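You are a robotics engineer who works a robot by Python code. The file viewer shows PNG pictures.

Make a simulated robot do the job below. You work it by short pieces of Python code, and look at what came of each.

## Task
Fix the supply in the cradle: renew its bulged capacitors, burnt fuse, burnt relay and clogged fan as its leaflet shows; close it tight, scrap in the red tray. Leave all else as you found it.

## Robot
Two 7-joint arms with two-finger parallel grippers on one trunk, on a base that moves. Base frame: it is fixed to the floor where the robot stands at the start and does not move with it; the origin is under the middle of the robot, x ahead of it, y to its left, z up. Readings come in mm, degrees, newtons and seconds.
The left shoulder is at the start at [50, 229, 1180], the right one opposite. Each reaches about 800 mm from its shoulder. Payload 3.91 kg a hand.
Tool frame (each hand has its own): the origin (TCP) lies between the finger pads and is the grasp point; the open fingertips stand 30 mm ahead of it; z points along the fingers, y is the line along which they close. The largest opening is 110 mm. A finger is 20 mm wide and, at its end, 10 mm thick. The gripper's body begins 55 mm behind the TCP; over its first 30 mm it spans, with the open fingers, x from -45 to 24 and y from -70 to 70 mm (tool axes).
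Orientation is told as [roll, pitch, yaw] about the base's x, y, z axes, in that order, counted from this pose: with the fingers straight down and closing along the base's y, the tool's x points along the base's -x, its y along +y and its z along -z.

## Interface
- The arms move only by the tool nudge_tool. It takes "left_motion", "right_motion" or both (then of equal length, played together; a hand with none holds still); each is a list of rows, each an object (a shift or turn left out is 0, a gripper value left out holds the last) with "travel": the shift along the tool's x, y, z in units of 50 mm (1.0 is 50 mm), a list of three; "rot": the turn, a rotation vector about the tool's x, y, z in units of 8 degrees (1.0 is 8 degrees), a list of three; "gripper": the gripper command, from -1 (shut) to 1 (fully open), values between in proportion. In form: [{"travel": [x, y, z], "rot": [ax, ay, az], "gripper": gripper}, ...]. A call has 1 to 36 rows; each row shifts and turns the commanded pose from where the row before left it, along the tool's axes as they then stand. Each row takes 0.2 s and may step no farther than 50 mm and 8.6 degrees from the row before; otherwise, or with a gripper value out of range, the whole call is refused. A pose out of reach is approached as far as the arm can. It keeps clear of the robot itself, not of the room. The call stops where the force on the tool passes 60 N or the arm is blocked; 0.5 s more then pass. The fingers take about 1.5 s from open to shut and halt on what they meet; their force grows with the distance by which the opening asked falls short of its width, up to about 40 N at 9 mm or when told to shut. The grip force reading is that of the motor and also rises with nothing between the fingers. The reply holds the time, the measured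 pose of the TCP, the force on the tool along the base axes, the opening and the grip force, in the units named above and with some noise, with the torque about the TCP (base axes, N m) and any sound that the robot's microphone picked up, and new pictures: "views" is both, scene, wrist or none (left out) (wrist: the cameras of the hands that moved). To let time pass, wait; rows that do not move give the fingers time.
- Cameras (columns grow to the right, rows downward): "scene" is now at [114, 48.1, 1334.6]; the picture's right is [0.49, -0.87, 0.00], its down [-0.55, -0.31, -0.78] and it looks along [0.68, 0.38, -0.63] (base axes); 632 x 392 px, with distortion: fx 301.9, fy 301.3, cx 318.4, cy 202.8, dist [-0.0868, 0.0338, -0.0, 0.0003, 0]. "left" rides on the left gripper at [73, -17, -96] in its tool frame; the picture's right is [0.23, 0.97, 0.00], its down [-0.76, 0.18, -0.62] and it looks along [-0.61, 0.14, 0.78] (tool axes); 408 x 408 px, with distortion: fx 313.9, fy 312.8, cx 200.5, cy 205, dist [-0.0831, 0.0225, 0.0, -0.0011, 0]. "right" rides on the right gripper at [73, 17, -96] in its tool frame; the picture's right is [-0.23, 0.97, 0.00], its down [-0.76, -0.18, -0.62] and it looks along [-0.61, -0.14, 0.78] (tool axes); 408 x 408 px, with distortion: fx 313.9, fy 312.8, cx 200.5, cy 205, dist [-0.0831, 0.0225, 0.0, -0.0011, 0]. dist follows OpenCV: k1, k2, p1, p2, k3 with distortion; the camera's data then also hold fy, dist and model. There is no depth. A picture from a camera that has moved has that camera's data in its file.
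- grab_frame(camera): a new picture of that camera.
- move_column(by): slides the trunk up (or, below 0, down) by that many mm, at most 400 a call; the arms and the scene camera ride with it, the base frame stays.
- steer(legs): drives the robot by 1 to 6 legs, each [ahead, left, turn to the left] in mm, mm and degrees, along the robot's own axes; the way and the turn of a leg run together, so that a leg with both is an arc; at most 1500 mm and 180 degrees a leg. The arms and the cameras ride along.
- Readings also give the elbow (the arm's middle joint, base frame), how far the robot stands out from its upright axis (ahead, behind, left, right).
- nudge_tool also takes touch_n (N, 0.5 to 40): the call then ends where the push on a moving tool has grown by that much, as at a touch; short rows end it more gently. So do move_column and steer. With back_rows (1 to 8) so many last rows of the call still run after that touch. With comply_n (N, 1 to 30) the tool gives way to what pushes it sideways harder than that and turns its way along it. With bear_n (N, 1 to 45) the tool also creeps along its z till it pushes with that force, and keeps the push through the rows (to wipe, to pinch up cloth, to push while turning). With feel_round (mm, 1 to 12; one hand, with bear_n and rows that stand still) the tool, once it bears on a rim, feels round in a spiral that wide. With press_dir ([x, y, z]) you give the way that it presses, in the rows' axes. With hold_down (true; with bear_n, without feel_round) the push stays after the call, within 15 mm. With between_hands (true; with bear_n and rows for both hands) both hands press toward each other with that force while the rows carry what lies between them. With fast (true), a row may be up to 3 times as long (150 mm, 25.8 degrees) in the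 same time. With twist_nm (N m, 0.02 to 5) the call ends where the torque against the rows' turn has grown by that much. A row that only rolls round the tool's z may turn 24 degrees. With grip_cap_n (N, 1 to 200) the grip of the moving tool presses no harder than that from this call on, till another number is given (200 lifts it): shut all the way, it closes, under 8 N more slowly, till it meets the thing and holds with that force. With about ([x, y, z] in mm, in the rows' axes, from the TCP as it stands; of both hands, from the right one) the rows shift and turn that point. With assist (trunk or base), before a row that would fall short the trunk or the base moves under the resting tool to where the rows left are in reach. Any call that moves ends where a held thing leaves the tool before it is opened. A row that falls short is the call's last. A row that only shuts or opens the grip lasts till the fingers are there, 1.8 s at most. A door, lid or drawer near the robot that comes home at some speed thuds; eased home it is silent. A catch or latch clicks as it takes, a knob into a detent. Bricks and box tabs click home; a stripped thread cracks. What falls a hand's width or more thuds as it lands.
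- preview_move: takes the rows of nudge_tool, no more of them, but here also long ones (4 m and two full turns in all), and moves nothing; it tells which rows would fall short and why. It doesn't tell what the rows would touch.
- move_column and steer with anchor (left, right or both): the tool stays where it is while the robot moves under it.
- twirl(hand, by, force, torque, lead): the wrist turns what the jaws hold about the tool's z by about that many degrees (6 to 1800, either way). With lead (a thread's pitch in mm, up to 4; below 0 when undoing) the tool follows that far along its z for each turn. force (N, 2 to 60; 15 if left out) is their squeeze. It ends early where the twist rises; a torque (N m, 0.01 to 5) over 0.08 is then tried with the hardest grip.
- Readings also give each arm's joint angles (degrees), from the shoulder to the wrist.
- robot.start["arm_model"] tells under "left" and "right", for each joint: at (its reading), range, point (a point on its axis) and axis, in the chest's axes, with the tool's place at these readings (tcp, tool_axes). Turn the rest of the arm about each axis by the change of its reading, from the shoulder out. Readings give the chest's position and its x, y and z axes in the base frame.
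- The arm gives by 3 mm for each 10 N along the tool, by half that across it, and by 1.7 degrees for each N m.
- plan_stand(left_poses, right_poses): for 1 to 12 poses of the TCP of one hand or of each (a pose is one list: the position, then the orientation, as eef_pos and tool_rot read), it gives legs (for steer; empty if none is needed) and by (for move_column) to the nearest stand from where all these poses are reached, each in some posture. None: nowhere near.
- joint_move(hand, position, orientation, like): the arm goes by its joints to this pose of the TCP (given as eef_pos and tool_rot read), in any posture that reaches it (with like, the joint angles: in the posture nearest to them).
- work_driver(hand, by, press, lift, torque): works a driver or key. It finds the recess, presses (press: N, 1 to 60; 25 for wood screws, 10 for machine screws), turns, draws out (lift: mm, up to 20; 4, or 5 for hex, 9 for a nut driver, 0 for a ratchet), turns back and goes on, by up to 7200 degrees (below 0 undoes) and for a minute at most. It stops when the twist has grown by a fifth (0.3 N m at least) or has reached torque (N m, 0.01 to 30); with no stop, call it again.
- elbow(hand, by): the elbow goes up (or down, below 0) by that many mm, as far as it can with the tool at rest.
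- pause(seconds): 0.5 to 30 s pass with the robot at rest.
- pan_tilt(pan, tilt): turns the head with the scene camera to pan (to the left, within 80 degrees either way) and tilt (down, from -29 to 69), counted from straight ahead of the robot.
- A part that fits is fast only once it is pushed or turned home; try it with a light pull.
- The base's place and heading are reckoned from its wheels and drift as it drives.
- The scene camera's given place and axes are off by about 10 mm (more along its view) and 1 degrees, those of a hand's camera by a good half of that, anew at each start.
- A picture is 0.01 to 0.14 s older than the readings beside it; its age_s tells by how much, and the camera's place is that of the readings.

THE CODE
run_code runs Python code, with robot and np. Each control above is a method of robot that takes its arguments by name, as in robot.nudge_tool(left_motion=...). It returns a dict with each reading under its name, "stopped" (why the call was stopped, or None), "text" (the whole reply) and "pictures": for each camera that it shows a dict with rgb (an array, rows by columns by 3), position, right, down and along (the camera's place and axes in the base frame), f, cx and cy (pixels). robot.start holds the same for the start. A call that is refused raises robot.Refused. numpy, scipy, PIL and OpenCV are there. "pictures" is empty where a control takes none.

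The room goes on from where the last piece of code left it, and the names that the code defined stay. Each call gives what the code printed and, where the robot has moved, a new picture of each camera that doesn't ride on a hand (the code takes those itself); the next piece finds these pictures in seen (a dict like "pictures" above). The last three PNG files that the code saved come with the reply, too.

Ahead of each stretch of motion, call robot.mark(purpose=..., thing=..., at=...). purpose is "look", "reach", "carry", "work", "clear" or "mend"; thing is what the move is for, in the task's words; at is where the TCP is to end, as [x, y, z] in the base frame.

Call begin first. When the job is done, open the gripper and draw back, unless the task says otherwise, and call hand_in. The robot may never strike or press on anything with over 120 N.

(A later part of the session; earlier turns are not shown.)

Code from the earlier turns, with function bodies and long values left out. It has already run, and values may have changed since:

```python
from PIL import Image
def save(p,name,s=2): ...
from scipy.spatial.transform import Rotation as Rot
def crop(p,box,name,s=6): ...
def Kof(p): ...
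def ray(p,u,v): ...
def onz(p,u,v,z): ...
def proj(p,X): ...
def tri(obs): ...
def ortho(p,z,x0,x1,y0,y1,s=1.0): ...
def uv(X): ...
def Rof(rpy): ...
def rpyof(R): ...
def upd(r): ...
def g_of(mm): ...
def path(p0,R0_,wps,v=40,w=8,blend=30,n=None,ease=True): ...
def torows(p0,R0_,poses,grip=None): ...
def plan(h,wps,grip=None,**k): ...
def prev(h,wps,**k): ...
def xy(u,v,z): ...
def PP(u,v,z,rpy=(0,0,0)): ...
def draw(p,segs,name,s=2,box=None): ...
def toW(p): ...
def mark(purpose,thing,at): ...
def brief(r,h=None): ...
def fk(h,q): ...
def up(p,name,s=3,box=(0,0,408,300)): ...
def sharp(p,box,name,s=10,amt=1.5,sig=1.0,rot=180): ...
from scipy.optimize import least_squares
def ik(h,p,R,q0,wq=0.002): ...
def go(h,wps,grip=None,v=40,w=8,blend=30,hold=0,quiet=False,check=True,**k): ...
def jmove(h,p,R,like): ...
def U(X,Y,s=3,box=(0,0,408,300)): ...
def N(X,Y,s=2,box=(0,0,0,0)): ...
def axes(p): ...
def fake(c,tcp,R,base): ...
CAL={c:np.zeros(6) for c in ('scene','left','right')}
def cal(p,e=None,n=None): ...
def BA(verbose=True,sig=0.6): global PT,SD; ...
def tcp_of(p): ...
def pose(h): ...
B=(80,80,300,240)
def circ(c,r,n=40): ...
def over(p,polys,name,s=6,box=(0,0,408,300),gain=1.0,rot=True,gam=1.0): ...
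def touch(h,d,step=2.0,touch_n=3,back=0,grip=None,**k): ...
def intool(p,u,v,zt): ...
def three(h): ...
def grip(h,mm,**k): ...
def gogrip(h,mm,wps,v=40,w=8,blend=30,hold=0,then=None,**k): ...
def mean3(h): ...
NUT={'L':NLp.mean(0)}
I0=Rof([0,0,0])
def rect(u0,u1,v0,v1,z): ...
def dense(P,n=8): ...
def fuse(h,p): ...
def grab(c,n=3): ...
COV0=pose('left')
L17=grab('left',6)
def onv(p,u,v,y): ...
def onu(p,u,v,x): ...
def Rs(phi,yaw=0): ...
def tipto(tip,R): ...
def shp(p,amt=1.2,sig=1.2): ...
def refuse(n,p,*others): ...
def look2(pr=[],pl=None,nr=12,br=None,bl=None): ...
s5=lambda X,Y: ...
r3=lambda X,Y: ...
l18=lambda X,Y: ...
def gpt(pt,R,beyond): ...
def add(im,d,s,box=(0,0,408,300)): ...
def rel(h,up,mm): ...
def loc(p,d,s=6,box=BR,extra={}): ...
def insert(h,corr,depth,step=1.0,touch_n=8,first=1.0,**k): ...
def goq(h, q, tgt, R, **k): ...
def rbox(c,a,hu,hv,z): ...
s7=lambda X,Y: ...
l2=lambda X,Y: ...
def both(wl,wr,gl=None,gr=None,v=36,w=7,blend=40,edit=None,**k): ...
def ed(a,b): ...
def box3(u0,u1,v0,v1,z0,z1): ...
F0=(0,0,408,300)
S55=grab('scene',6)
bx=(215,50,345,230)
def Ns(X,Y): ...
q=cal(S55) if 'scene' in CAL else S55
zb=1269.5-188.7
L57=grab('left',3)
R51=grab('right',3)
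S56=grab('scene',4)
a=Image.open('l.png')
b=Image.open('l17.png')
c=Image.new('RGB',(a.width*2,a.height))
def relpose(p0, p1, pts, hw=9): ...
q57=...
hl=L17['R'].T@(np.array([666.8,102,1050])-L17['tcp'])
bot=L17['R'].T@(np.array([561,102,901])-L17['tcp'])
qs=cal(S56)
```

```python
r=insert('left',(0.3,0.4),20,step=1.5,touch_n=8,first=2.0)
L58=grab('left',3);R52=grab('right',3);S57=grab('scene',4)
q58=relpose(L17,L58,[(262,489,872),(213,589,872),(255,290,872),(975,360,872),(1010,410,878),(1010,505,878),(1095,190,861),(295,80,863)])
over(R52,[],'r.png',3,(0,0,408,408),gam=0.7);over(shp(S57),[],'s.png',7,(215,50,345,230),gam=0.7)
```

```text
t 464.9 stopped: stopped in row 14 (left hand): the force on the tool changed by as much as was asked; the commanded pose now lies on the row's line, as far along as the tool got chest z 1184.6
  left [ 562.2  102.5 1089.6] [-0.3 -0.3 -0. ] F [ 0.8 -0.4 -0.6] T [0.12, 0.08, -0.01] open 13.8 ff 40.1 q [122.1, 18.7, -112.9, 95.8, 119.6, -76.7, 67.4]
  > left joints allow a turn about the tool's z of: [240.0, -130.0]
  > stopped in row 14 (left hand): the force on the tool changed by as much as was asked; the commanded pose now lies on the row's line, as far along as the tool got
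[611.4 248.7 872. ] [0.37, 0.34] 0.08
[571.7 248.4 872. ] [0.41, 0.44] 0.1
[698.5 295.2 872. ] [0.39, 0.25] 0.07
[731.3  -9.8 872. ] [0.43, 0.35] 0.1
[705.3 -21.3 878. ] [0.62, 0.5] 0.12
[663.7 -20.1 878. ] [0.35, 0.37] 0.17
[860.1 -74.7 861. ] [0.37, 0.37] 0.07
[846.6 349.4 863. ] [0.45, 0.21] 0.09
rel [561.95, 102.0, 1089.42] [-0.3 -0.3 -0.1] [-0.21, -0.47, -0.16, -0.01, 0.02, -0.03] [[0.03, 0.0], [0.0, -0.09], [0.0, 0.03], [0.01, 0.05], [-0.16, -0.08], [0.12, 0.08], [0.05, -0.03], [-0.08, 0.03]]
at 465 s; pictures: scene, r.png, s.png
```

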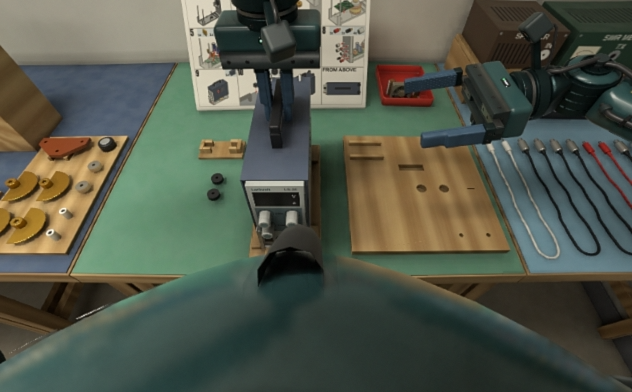

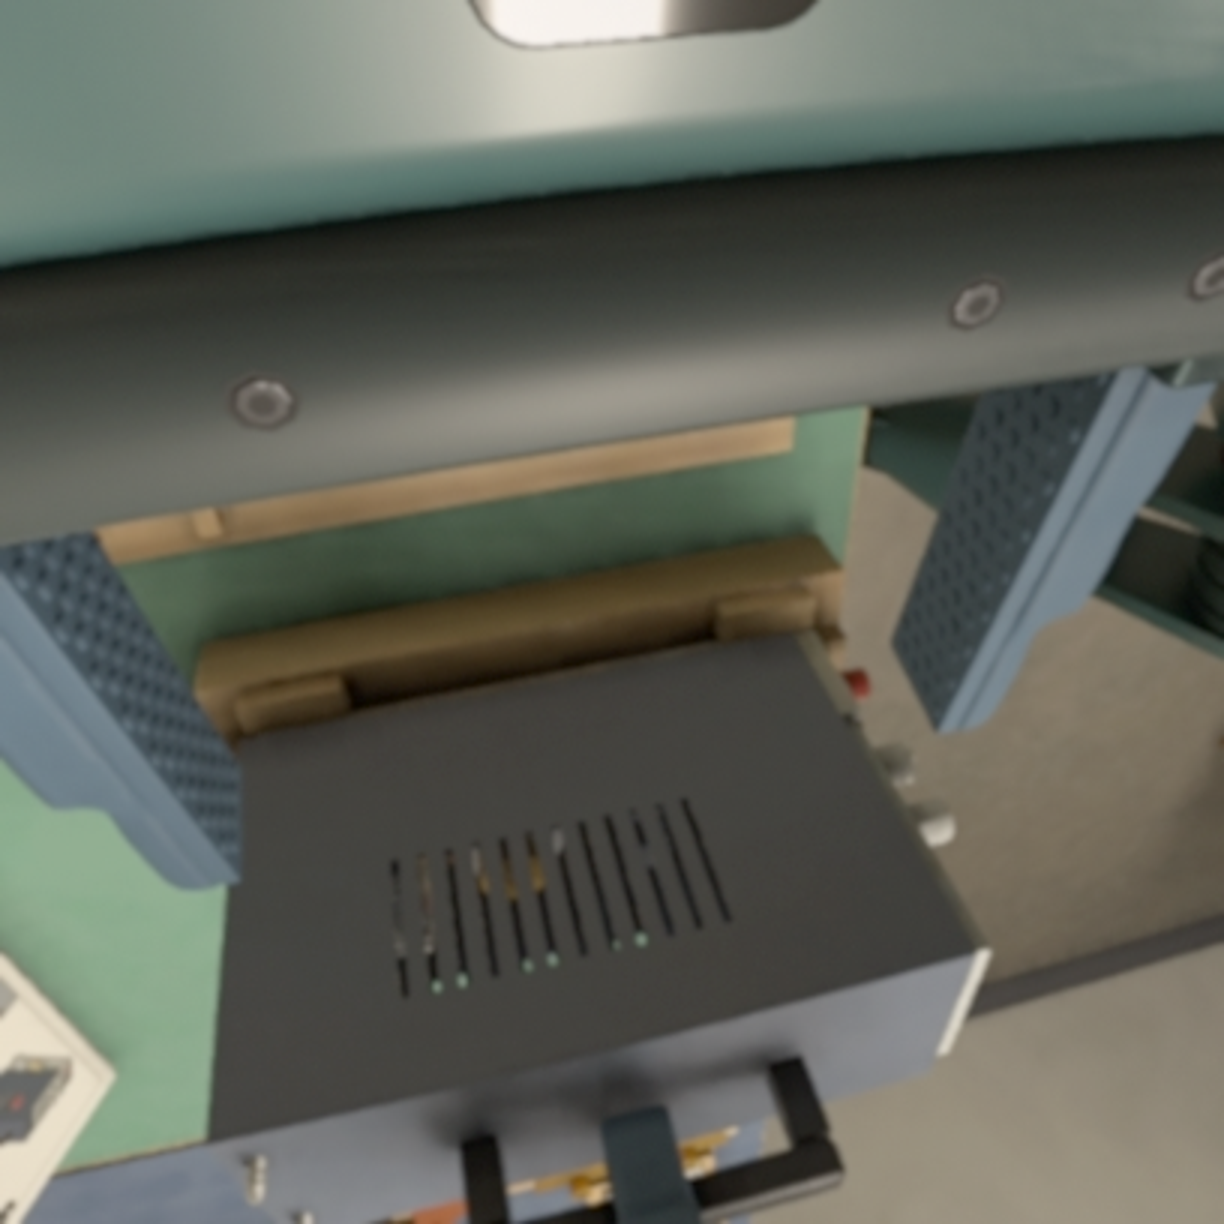

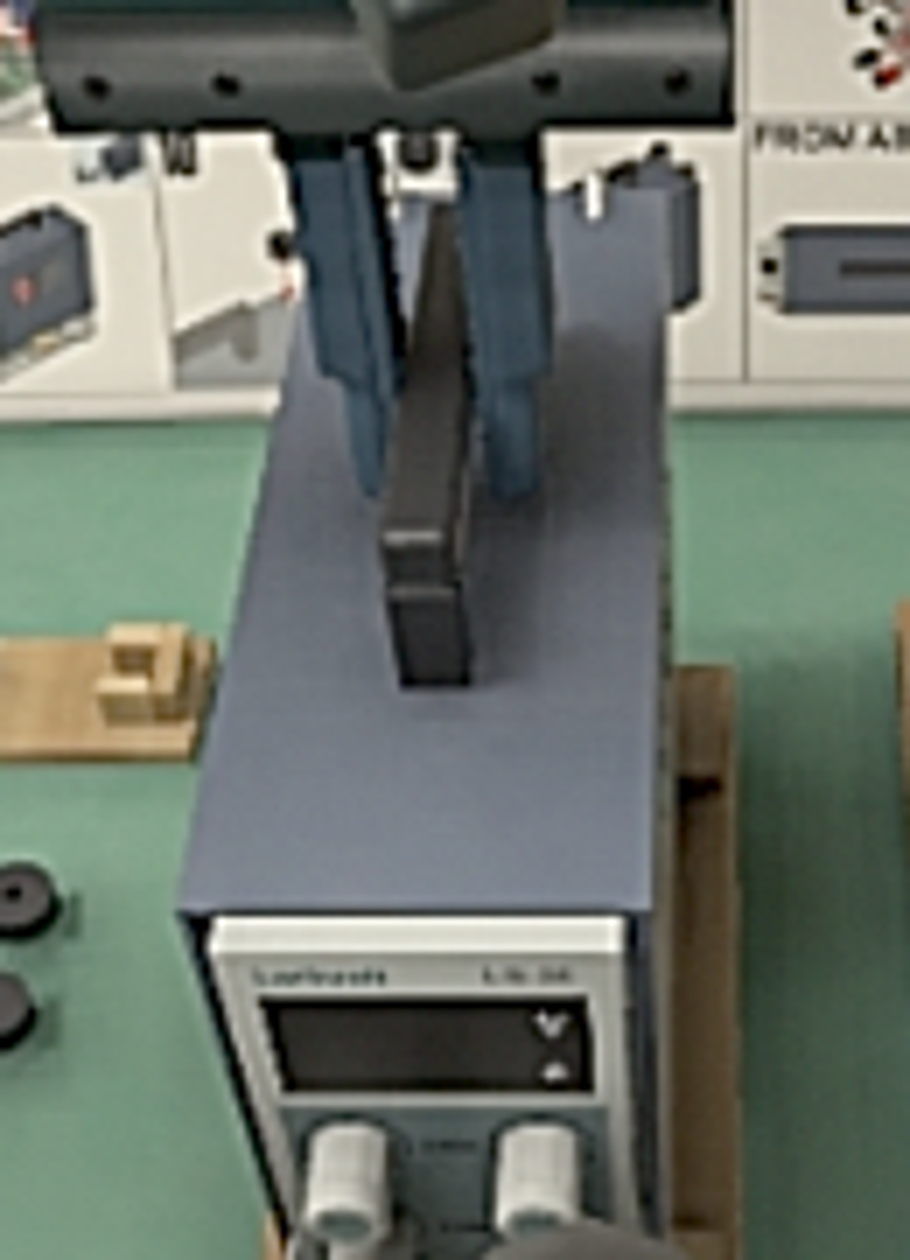

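```python
mark('clear','cover (handle)',(562,103,1126))
r=grip('left',35);brief(r,'left')
mark('reach','thumb nut (right stud)',NUT['R'])
r=go('left',[(np.array([562,103,1126.]),I0),(np.array([569,240,1126.]),I0),(np.array([571.5,250,1000.]),I0),(np.array([571.5,250,922.]),I0)],v=40,blend=22,hold=1)
L59=grab('left',3)
print(three('left'))
over(L59,[circ(PT['tabR'],11.75),circ(PT['tabL'],11.75),[PT['tabR']],[PT['tabL']]] ,'l.png',4,F0)
```

```text
t 465.7 stopped: None chest z 1184.7
  left [ 561.1  102.8 1089.3] [-0.3 -0.3 -0. ] F [-0.3 -0.8 -0.7] T [0.01, -0.04, 0.02] open 34.8 ff 0.0 q [122.2, 18.7, -112.9, 96.0, 119.6, -76.7, 67.6]
  > left_mean force: [0.19, 0.04, -0.7]
  > right_mean force: [-0.01, 0.02, 0.0]
  > left joints allow a turn about the tool's z of: [240.0, -130.0]
t 468.5 stopped: None chest z 1182.5
  left [573.2 248.9 921.1] [-0.1  0.2 -0. ] F [ 0.1 -0.1 -0.1] T [0.02, -0.01, 0.0] open 34.8 ff 0.1 q [105.7, 39.7, -123.9, 104.0, 97.0, -64.3, 59.1]
  > left joints allow a turn about the tool's z of: [230.0, -120.0]
[[572.7 250.1 921.7]
 [573.2 248.9 921.1]
 [573.7 248.6 921.7]]
at 469 s; pictures: scene, l.png
```

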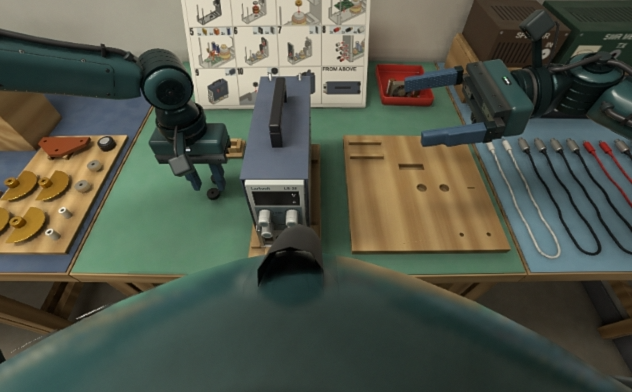

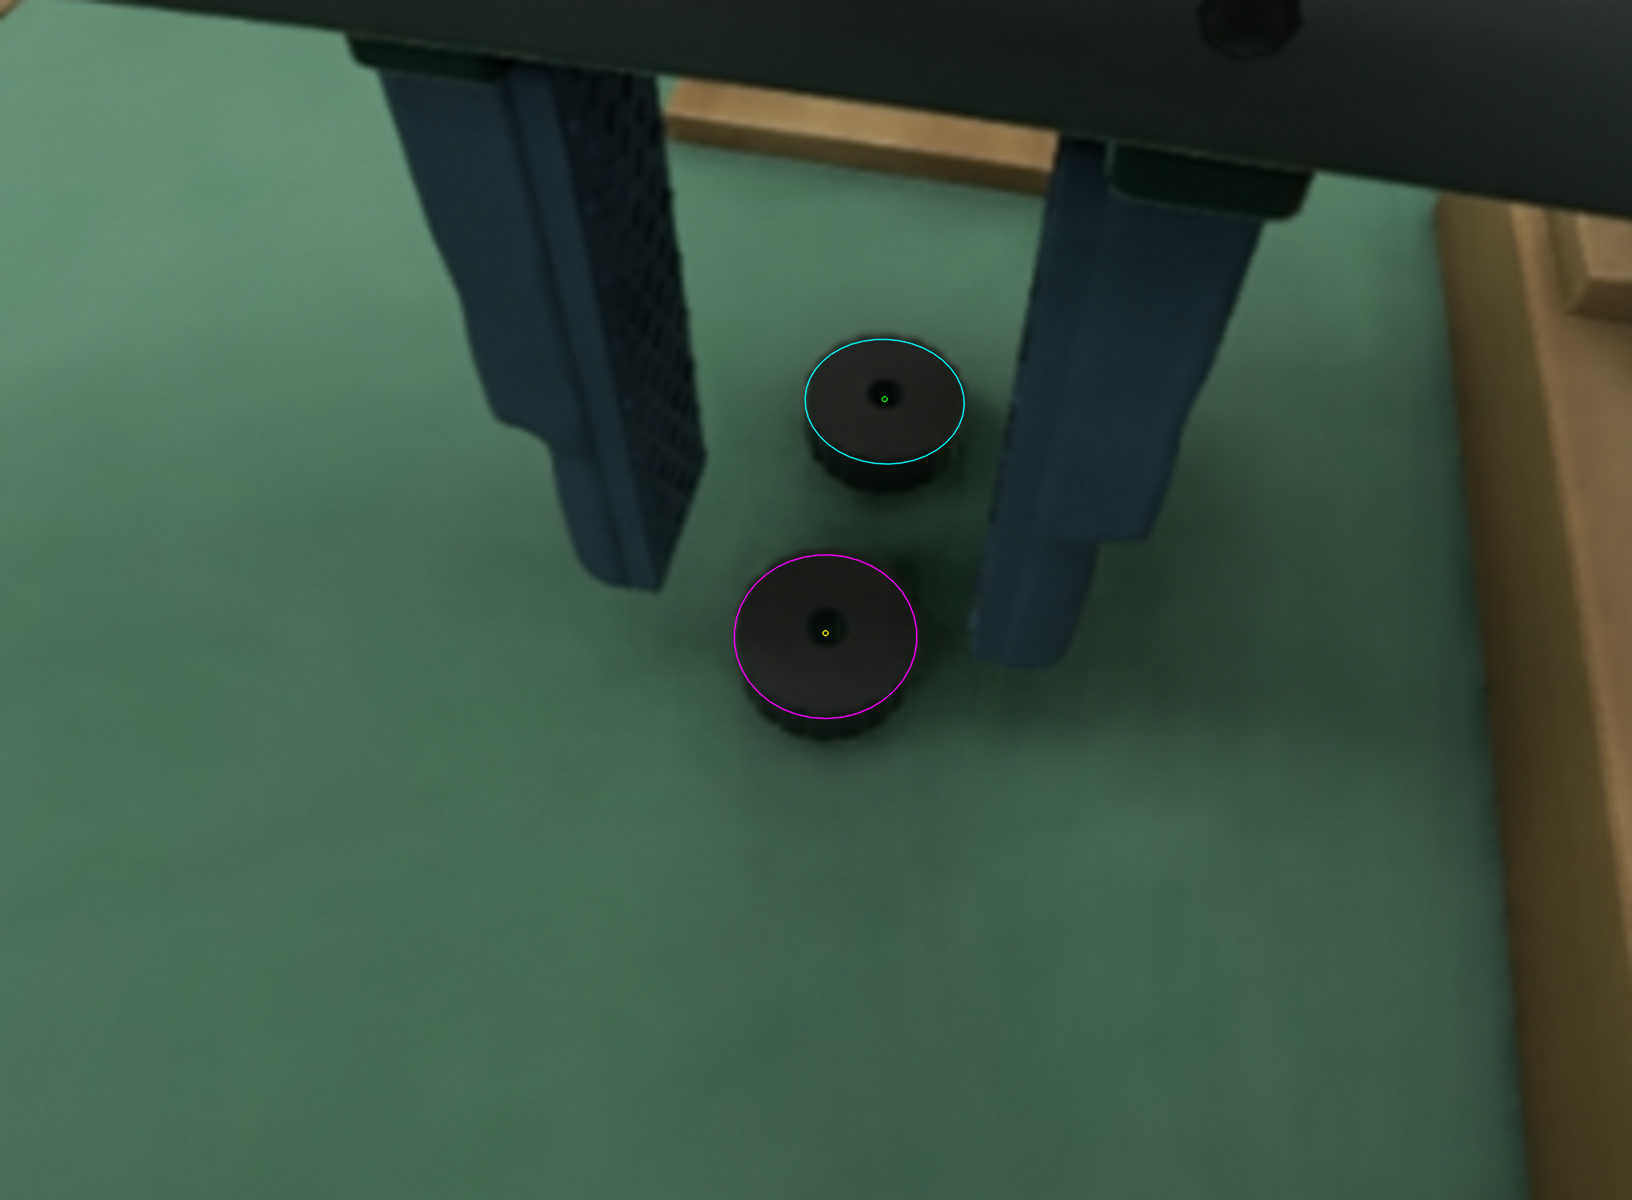

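```python
ref=intool(L59,*U(599,381,6,B),18.7);print('ref in tool',ref)
X=onz(cal(L59),*U(827,627,4,F0),872.6);print(X)
tg=np.array([X[0]+ref[0]*1.0,X[1]-ref[1],891.5]);print(tg)
if abs(ref[0])<1.2 and abs(ref[1])<1.2:
    r=go('left',[(tg,I0)],v=15,hold=1)
    L60=grab('left',3)
    over(L60,[[L60['tcp']+L60['R']@ref]],'l.png',6,B,gam=0.6)
```

```text
ref in tool [-0.5  0.1 18.7]
[572.8 249.3 872.6]
[572.3 249.2 891.5]
t 469.5 stopped: None chest z 1182.5
  left [571.5 250.1 891.3] [ 0.   0.2 -0. ] F [-0.4 -0.2 -0.4] T [-0.01, 0.01, 0.04] open 34.8 ff 0.0 q [102.0, 38.9, -124.9, 102.9, 93.9, -61.6, 60.0]
  > left joints allow a turn about the tool's z of: [230.0, -110.0]
at 470 s; pictures: scene, l.png
```

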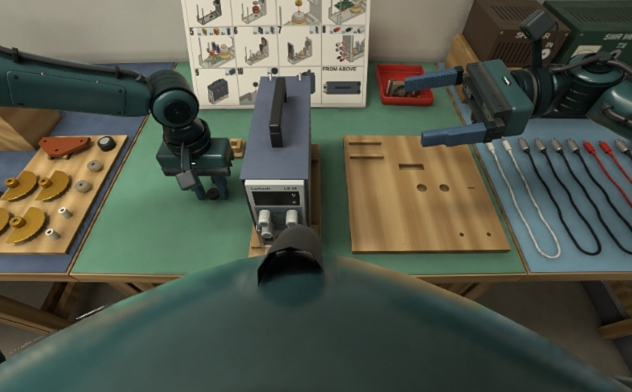

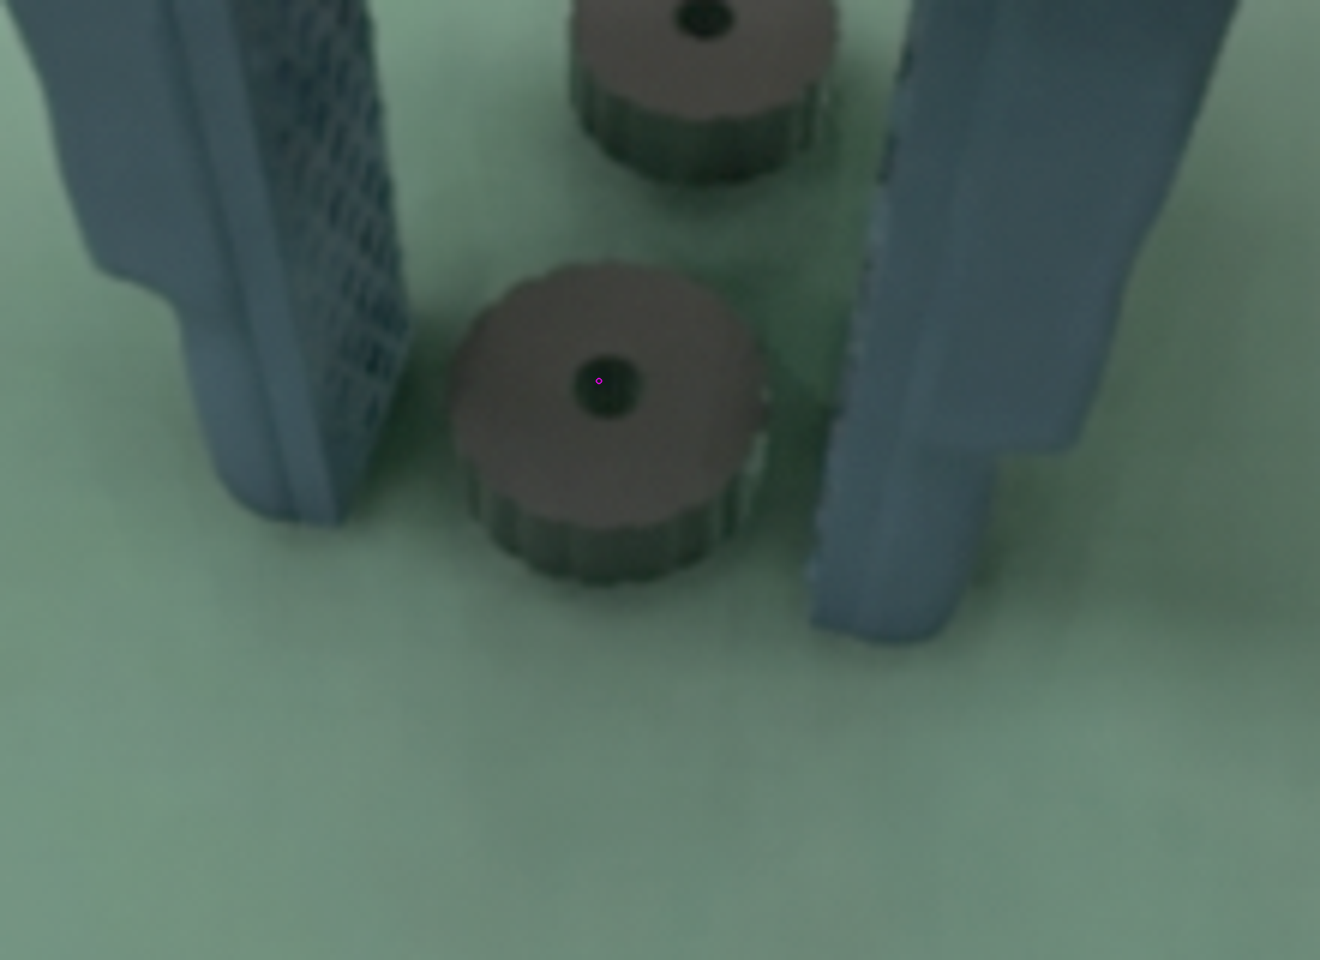

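```python
r=grip('left',0,grip_cap_n=20);brief(r,'left')
mark('carry','thumb nut (right stud)',(666.9,78.3,1088))
r=go('left',[(np.array([572,250,990.]),I0),(np.array([615,222,1125.]),I0),(np.array([666.9,78.3,1128.]),I0),(np.array([666.9,78.3,1106.]),I0)],v=40,blend=25,hold=2)
L61=grab('left',4);R53=grab('right',3);S58=grab('scene',4)
print(three('left'))
over(L61,[[PT['studR']],[PT['studL']],[L61['tcp']+L61['R']@ref],[PT['covBR']],[PT['covBL']]],'l.png',6,B,gam=0.7)
over(shp(S58),[],'s.png',12,(255,40,335,110),gam=0.7)
```

```text
t 470.7 stopped: None chest z 1182.5
  left [571.2 250.  892.1] [-0.1  0.2 -0. ] F [ 0.5 -0.4  0.3] T [-0.01, -0.02, 0.02] open 23.2 ff 19.3 q [102.1, 39.0, -124.8, 103.0, 94.0, -61.7, 60.0]
  > left_mean force: [-0.06, 0.01, 0.15]
  > right_mean force: [0.0, -0.03, -0.14]
  > left joints allow a turn about the tool's z of: [230.0, -110.0]
t 473.7 stopped: None chest z 1184.1
  left [ 665.1   77.5 1105.9] [-0.1 -0.3 -0.1] F [-0.5 -0.  -0.5] T [0.0, -0.02, 0.01] open 23.2 ff 19.2 q [113.5, 5.9, -109.6, 61.6, 118.4, -87.0, 50.8]
  > left_mean force: [-0.21, 0.05, -0.49]
  > right_mean force: [-0.31, -0.28, 0.11]
  > left joints allow a turn about the tool's z of: [220.0, -130.0]
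[[ 665.1   77.5 1105.6]
 [ 665.1   77.5 1105.9]
 [ 664.9   78.8 1106.9]]
at 474 s; pictures: scene, l.png, s.png
```

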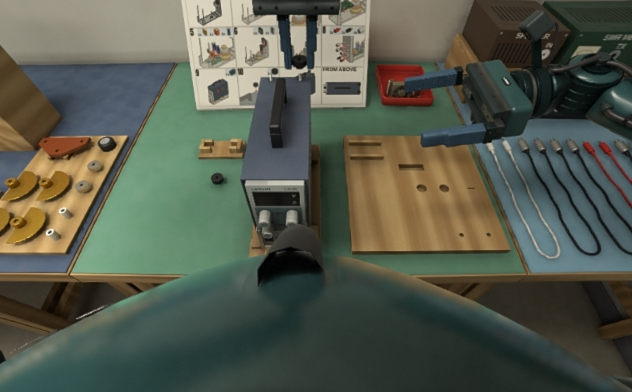

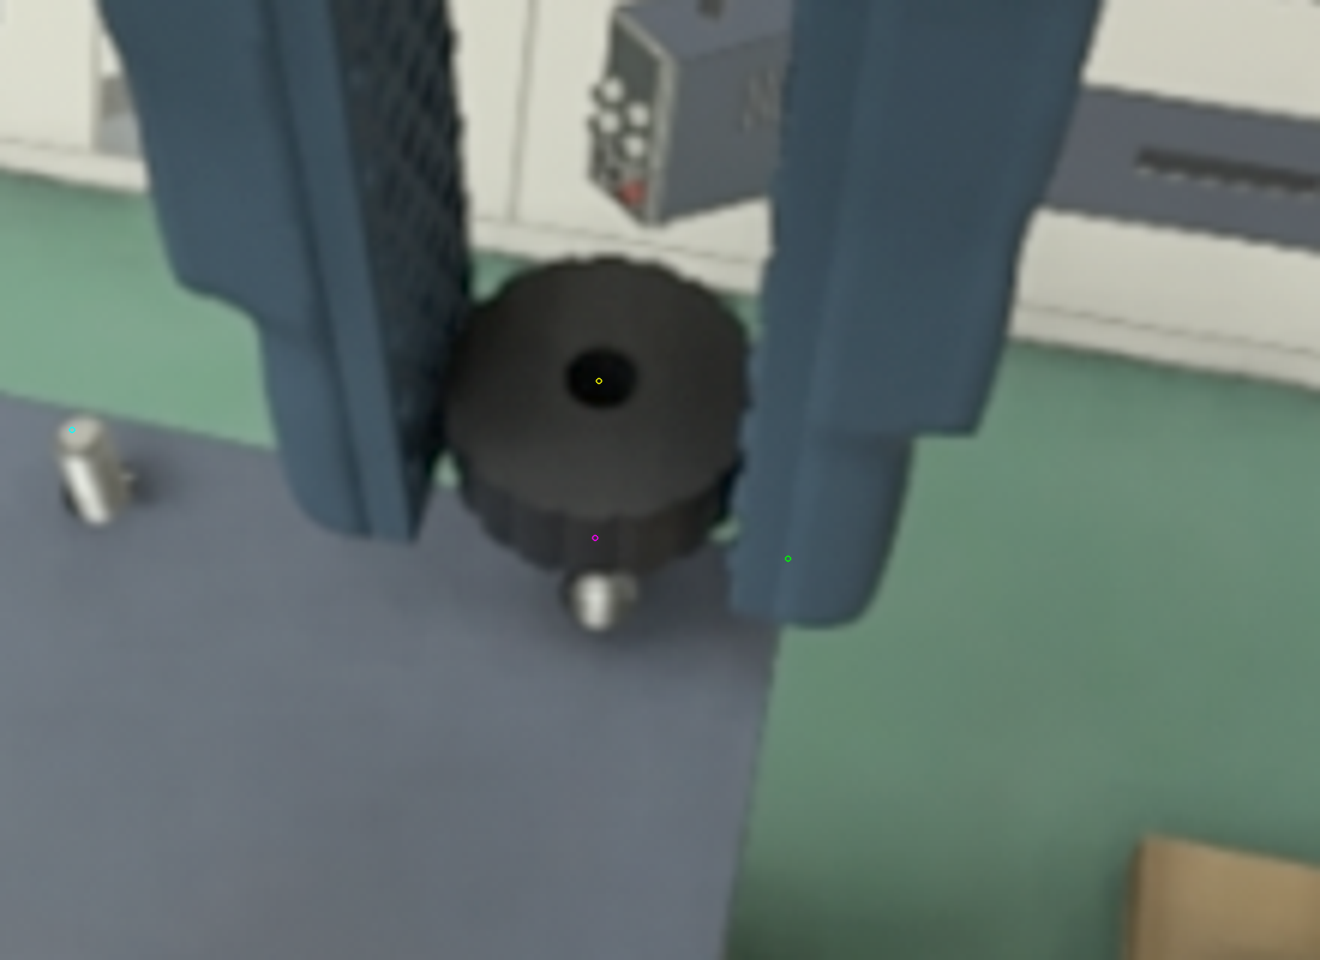

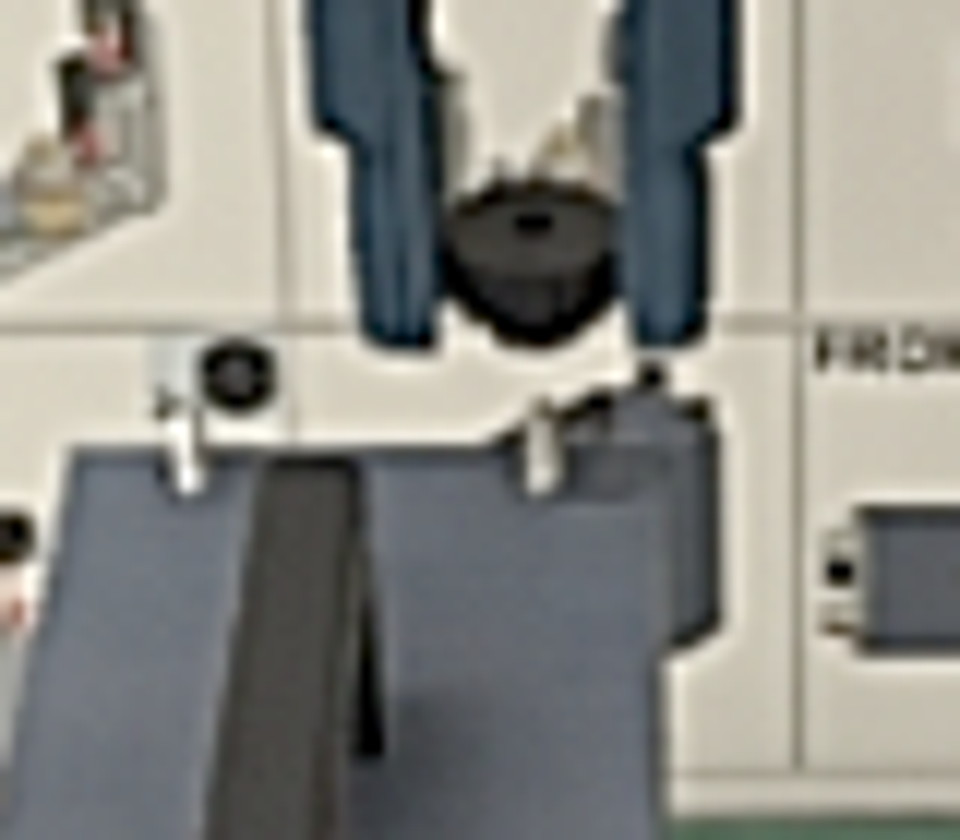

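```python
ex={'sRb':np.array([667.0-2.5,78.1,1049.5]),'sLb':np.array([666.8-2.5,125.9,1049.5])}
q61=loc(L61,{'studL':(81,434),'sRb':(595,630),'sLb':(97,524)},6,B,ex)
hole=intool(L61,*U(601,377,6,B),18.9);print('hole in tool',hole)
nb=q61['tcp']+q61['R']@np.array([hole[0],hole[1],32.3]);print('nut bottom',nb)
qs=cal(S58);b2=(255,40,335,110)
Nn=lambda X,Y:(b2[0]+X/12-0.5,b2[1]+Y/12-0.5)
print('nut top by scene',onz(qs,*Nn(533,222),1087),onu(qs,*Nn(533,222),666.5),'stud',onu(qs,*Nn(541,412),667),onu(qs,*Nn(181,410),667))
st=[circ(np.array([667,78.1,z]),2.5) for z in (1049.5,1061.4)]+[circ(np.array([666.8,125.9,z]),2.5) for z in (1049.5,1061.4)]
over(q61,st+[circ(nb,11.75)],'l.png',6,B,gam=0.7)
```

```text
loc [ 664.8   78.1 1106.5] [-0.24, 0.57, 0.6, 0.01, 0.01, 0.01] [[0.1, 0.2], [-0.1, -0.0], [0.1, -0.2]]
hole in tool [-1.   0.1 18.9]
nut bottom [ 666.    78.1 1074.2]
nut top by scene [ 667.9   77.4 1087. ] [ 666.5   77.4 1087.7] stud [ 667.    77.5 1060.8] [ 667.   125.4 1061.4]
at 474 s; pictures: l.png
```

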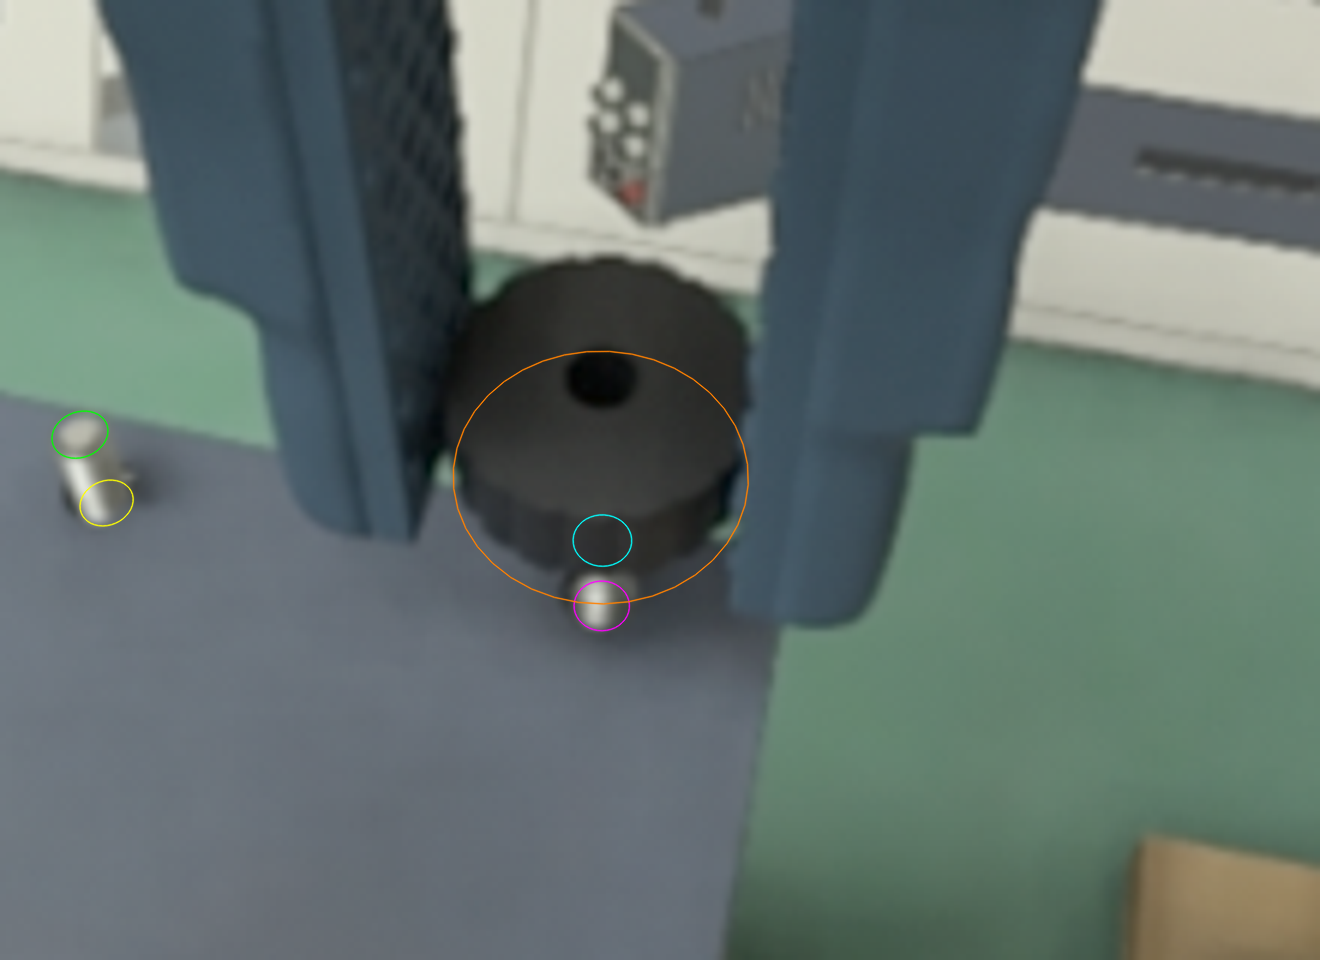

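```python
r=insert('left',(0.9,0.1),22,step=1.5,touch_n=4,first=5.0)
L62=grab('left',4);S59=grab('scene',4)
print(three('left'))
over(L62,st+[[L62['tcp']+L62['R']@hole]],'l.png',6,(80,80,330,260),gam=0.6)
over(shp(S59),[],'s.png',12,(255,40,335,110),gam=0.7)
```

```text
t 477.0 stopped: stopped in row 14 (left hand): the force on the tool changed by as much as was asked; the commanded pose now lies on the row's line, as far along as the tool got chest z 1184.1
  left [ 666.1   77.9 1086.5] [-0.1 -0.3 -0.1] F [-1.  -0.3  0.6] T [-0.0, 0.03, -0.01] open 23.1 ff 18.8 q [111.7, 6.2, -109.9, 62.7, 117.0, -85.2, 51.5]
  > left joints allow a turn about the tool's z of: [220.0, -130.0]
  > stopped in row 14 (left hand): the force on the tool changed by as much as was asked; the commanded pose now lies on the row's line, as far along as the tool got
[[ 666.5   78.3 1086.1]
 [ 666.1   77.9 1086.5]
 [ 665.8   78.6 1087.9]]
at 477 s; pictures: scene, l.png, s.png
```

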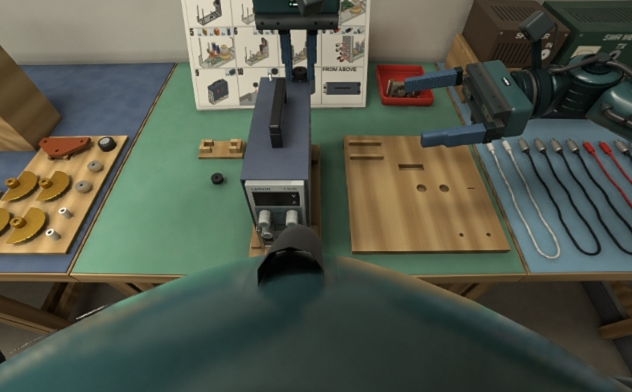

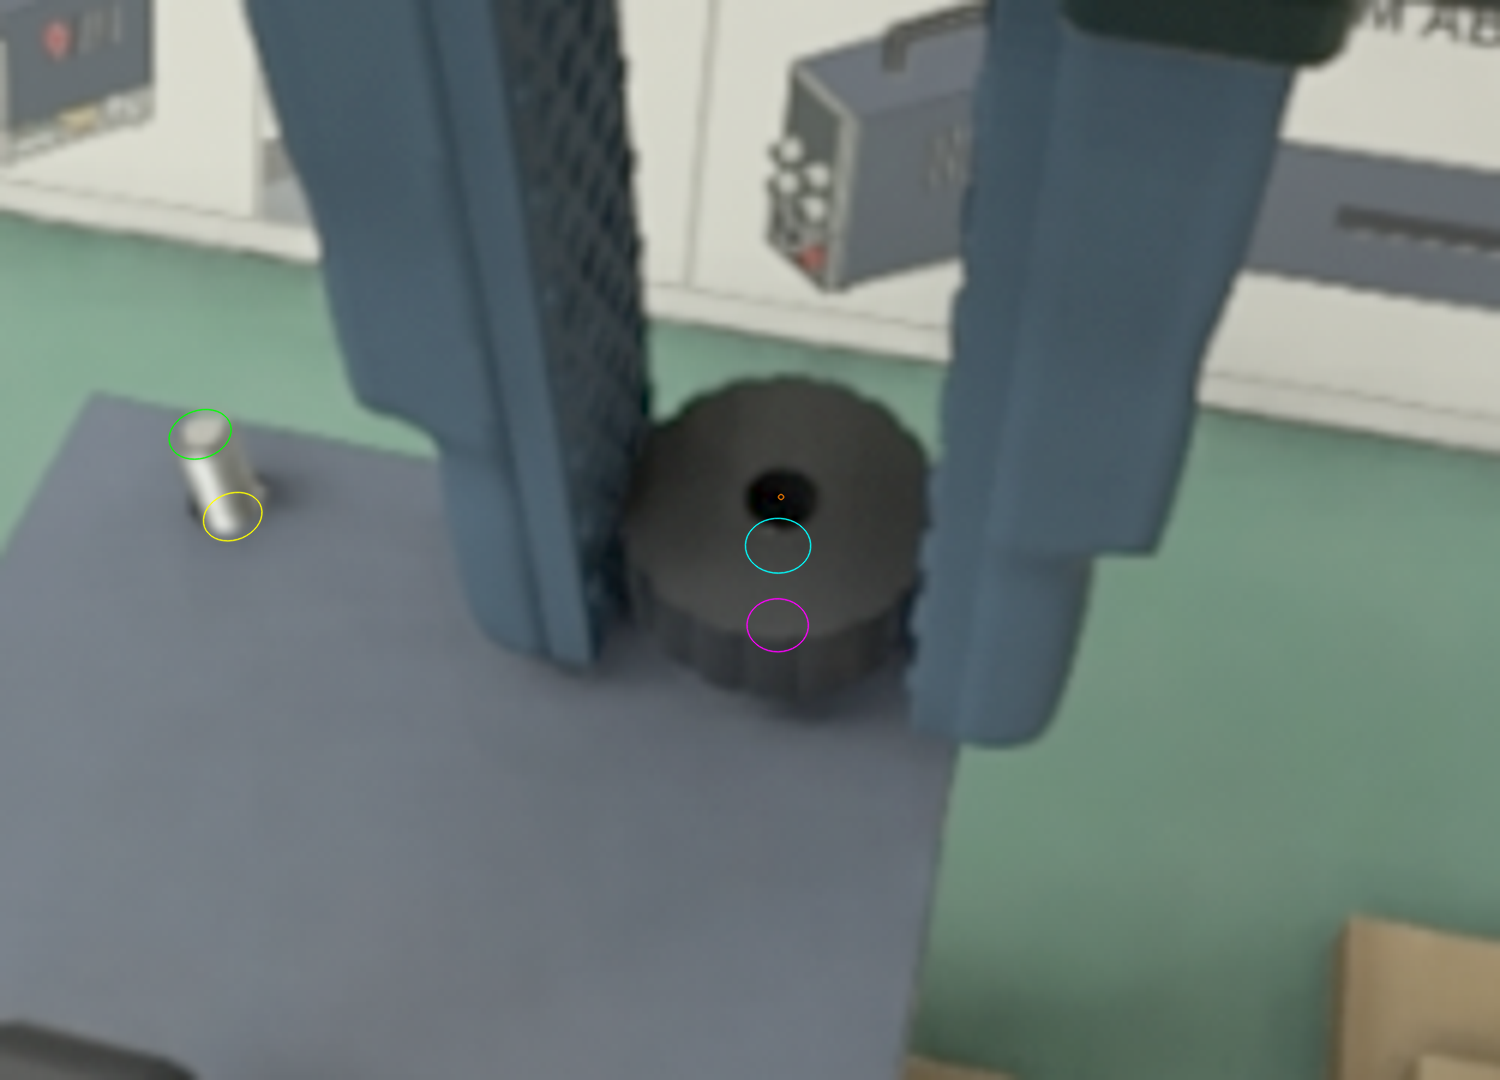

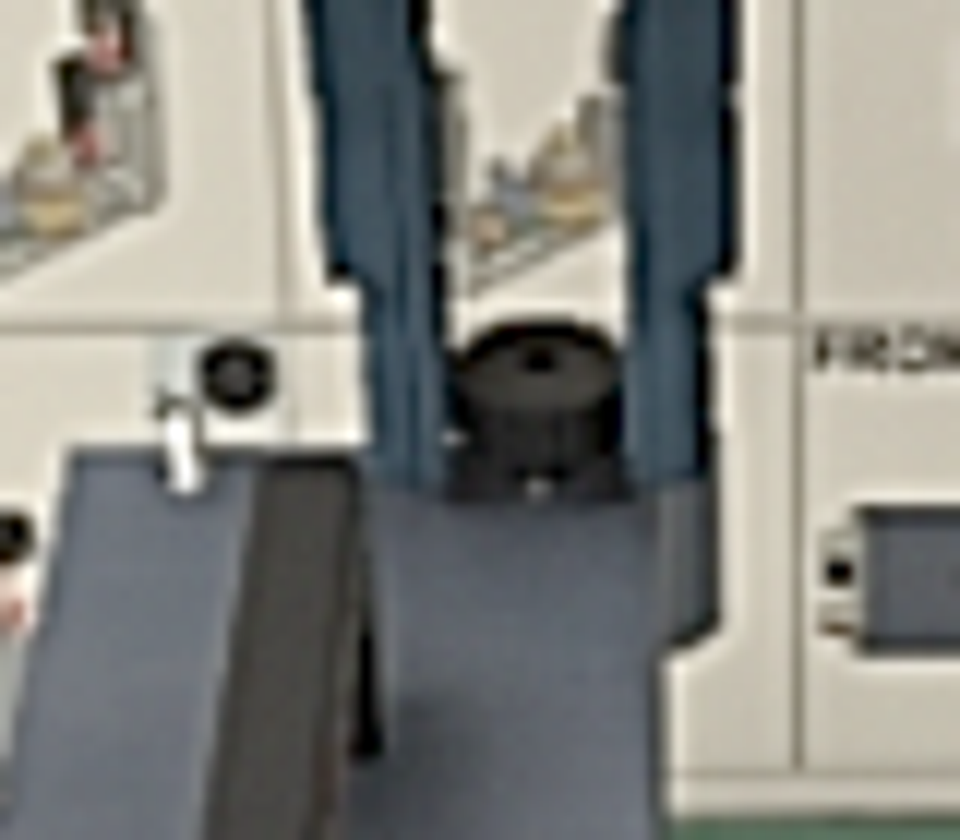

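```python
mark('work','thumb nut (right stud)',(666.5,78.1,1082.5))
r=upd(robot.twirl(hand='left',by=1800,force=15,torque=0.35,lead=1.0));brief(r,'left')
L63=grab('left',3);S60=grab('scene',4)
over(L63,[],'l.png',4,F0,gam=0.6)
over(shp(S60),[],'s.png',12,(255,40,335,110),gam=0.7)
```

```text
t 540.2 stopped: None chest z 1180.1
  left [ 666.2   77.9 1083.5] [  0.3  -0.3 159.9] F [ 0.8  0.4 -0.3] T [-0.0, -0.01, 0.01] open 36.4 ff 0.1 q [86.3, 4.2, -62.8, 61.6, 73.5, -111.6, -146.8]
  > left_mean force: [-0.1, -0.34, 0.02]
  > right_mean force: [0.24, 0.09, 0.24]
  > fingers rolled: 1100.0
  > strokes: 7
at 540 s; pictures: scene, l.png, s.png
```

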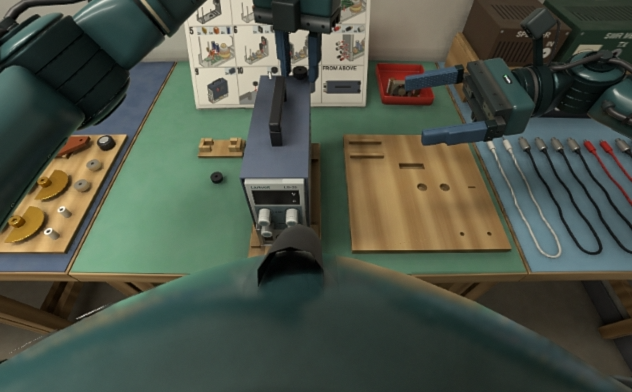

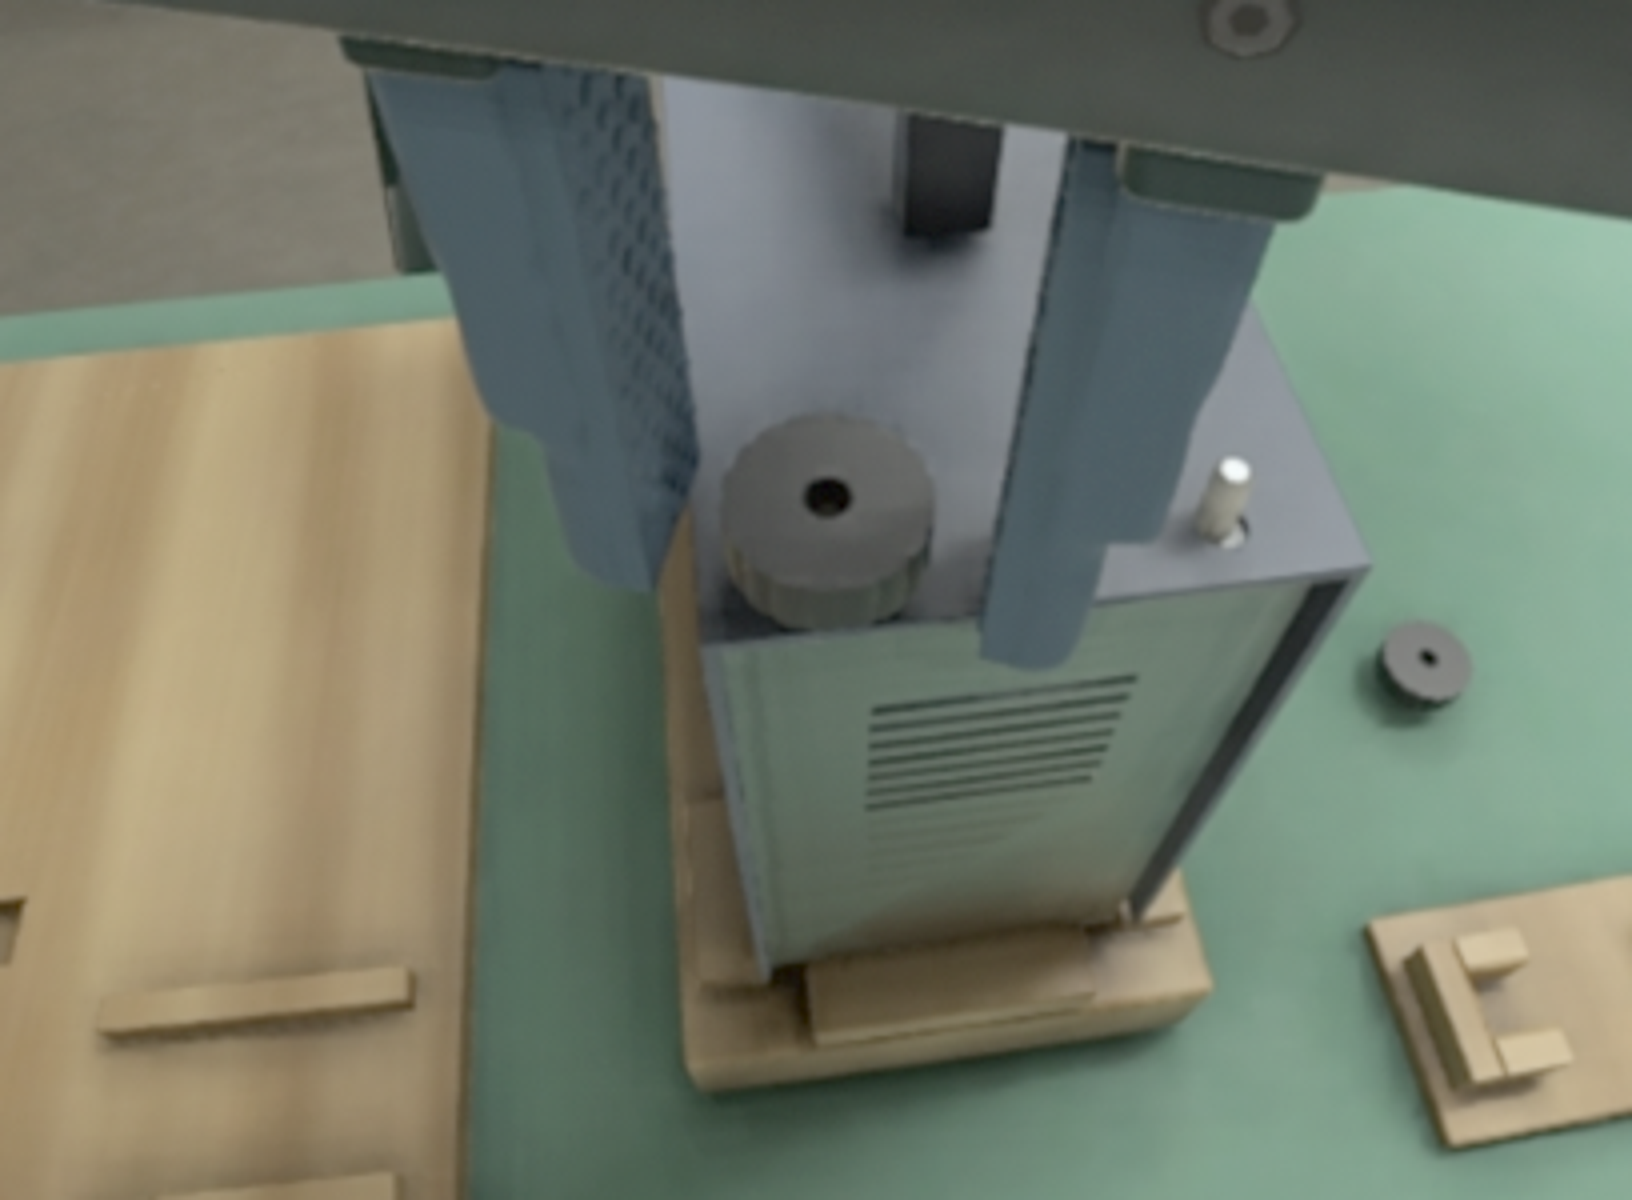

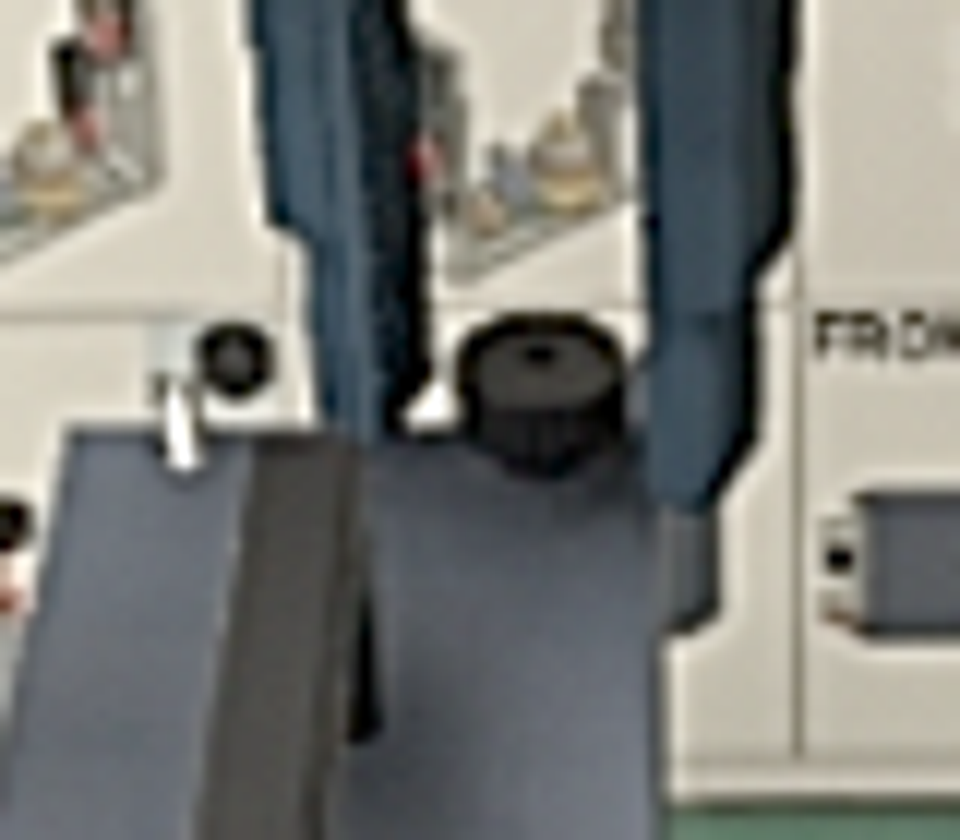

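```python
r=upd(robot.twirl(hand='left',by=900,force=15,torque=0.35,lead=1.0));brief(r,'left')
L64=grab('left',3);S61=grab('scene',4)
over(L64,[],'l.png',4,F0,gam=0.6)
over(shp(S61),[],'s.png',12,(255,40,335,110),gam=0.7)
```

```text
t 596.0 stopped: it turns too hard, or the strokes slip, at about 0.29 N m chest z 1180.1
  left [ 666.3   77.8 1083.2] [  -0.2   -0.2 -106. ] F [-0.6 -0.3  0.5] T [-0.01, 0.0, 0.0] open 36.9 ff 0.0 q [84.3, 3.1, -58.8, 61.7, 69.2, -113.8, -53.4]
  > left_mean force: [-0.14, -0.1, -0.04]
  > right_mean force: [-0.15, 0.05, -0.07]
  > fingers rolled: 395.0
  > strokes: 6
  > stopped: it turns too hard, or the strokes slip, at about 0.29 N m
at 596 s; pictures: scene, l.png, s.png
```

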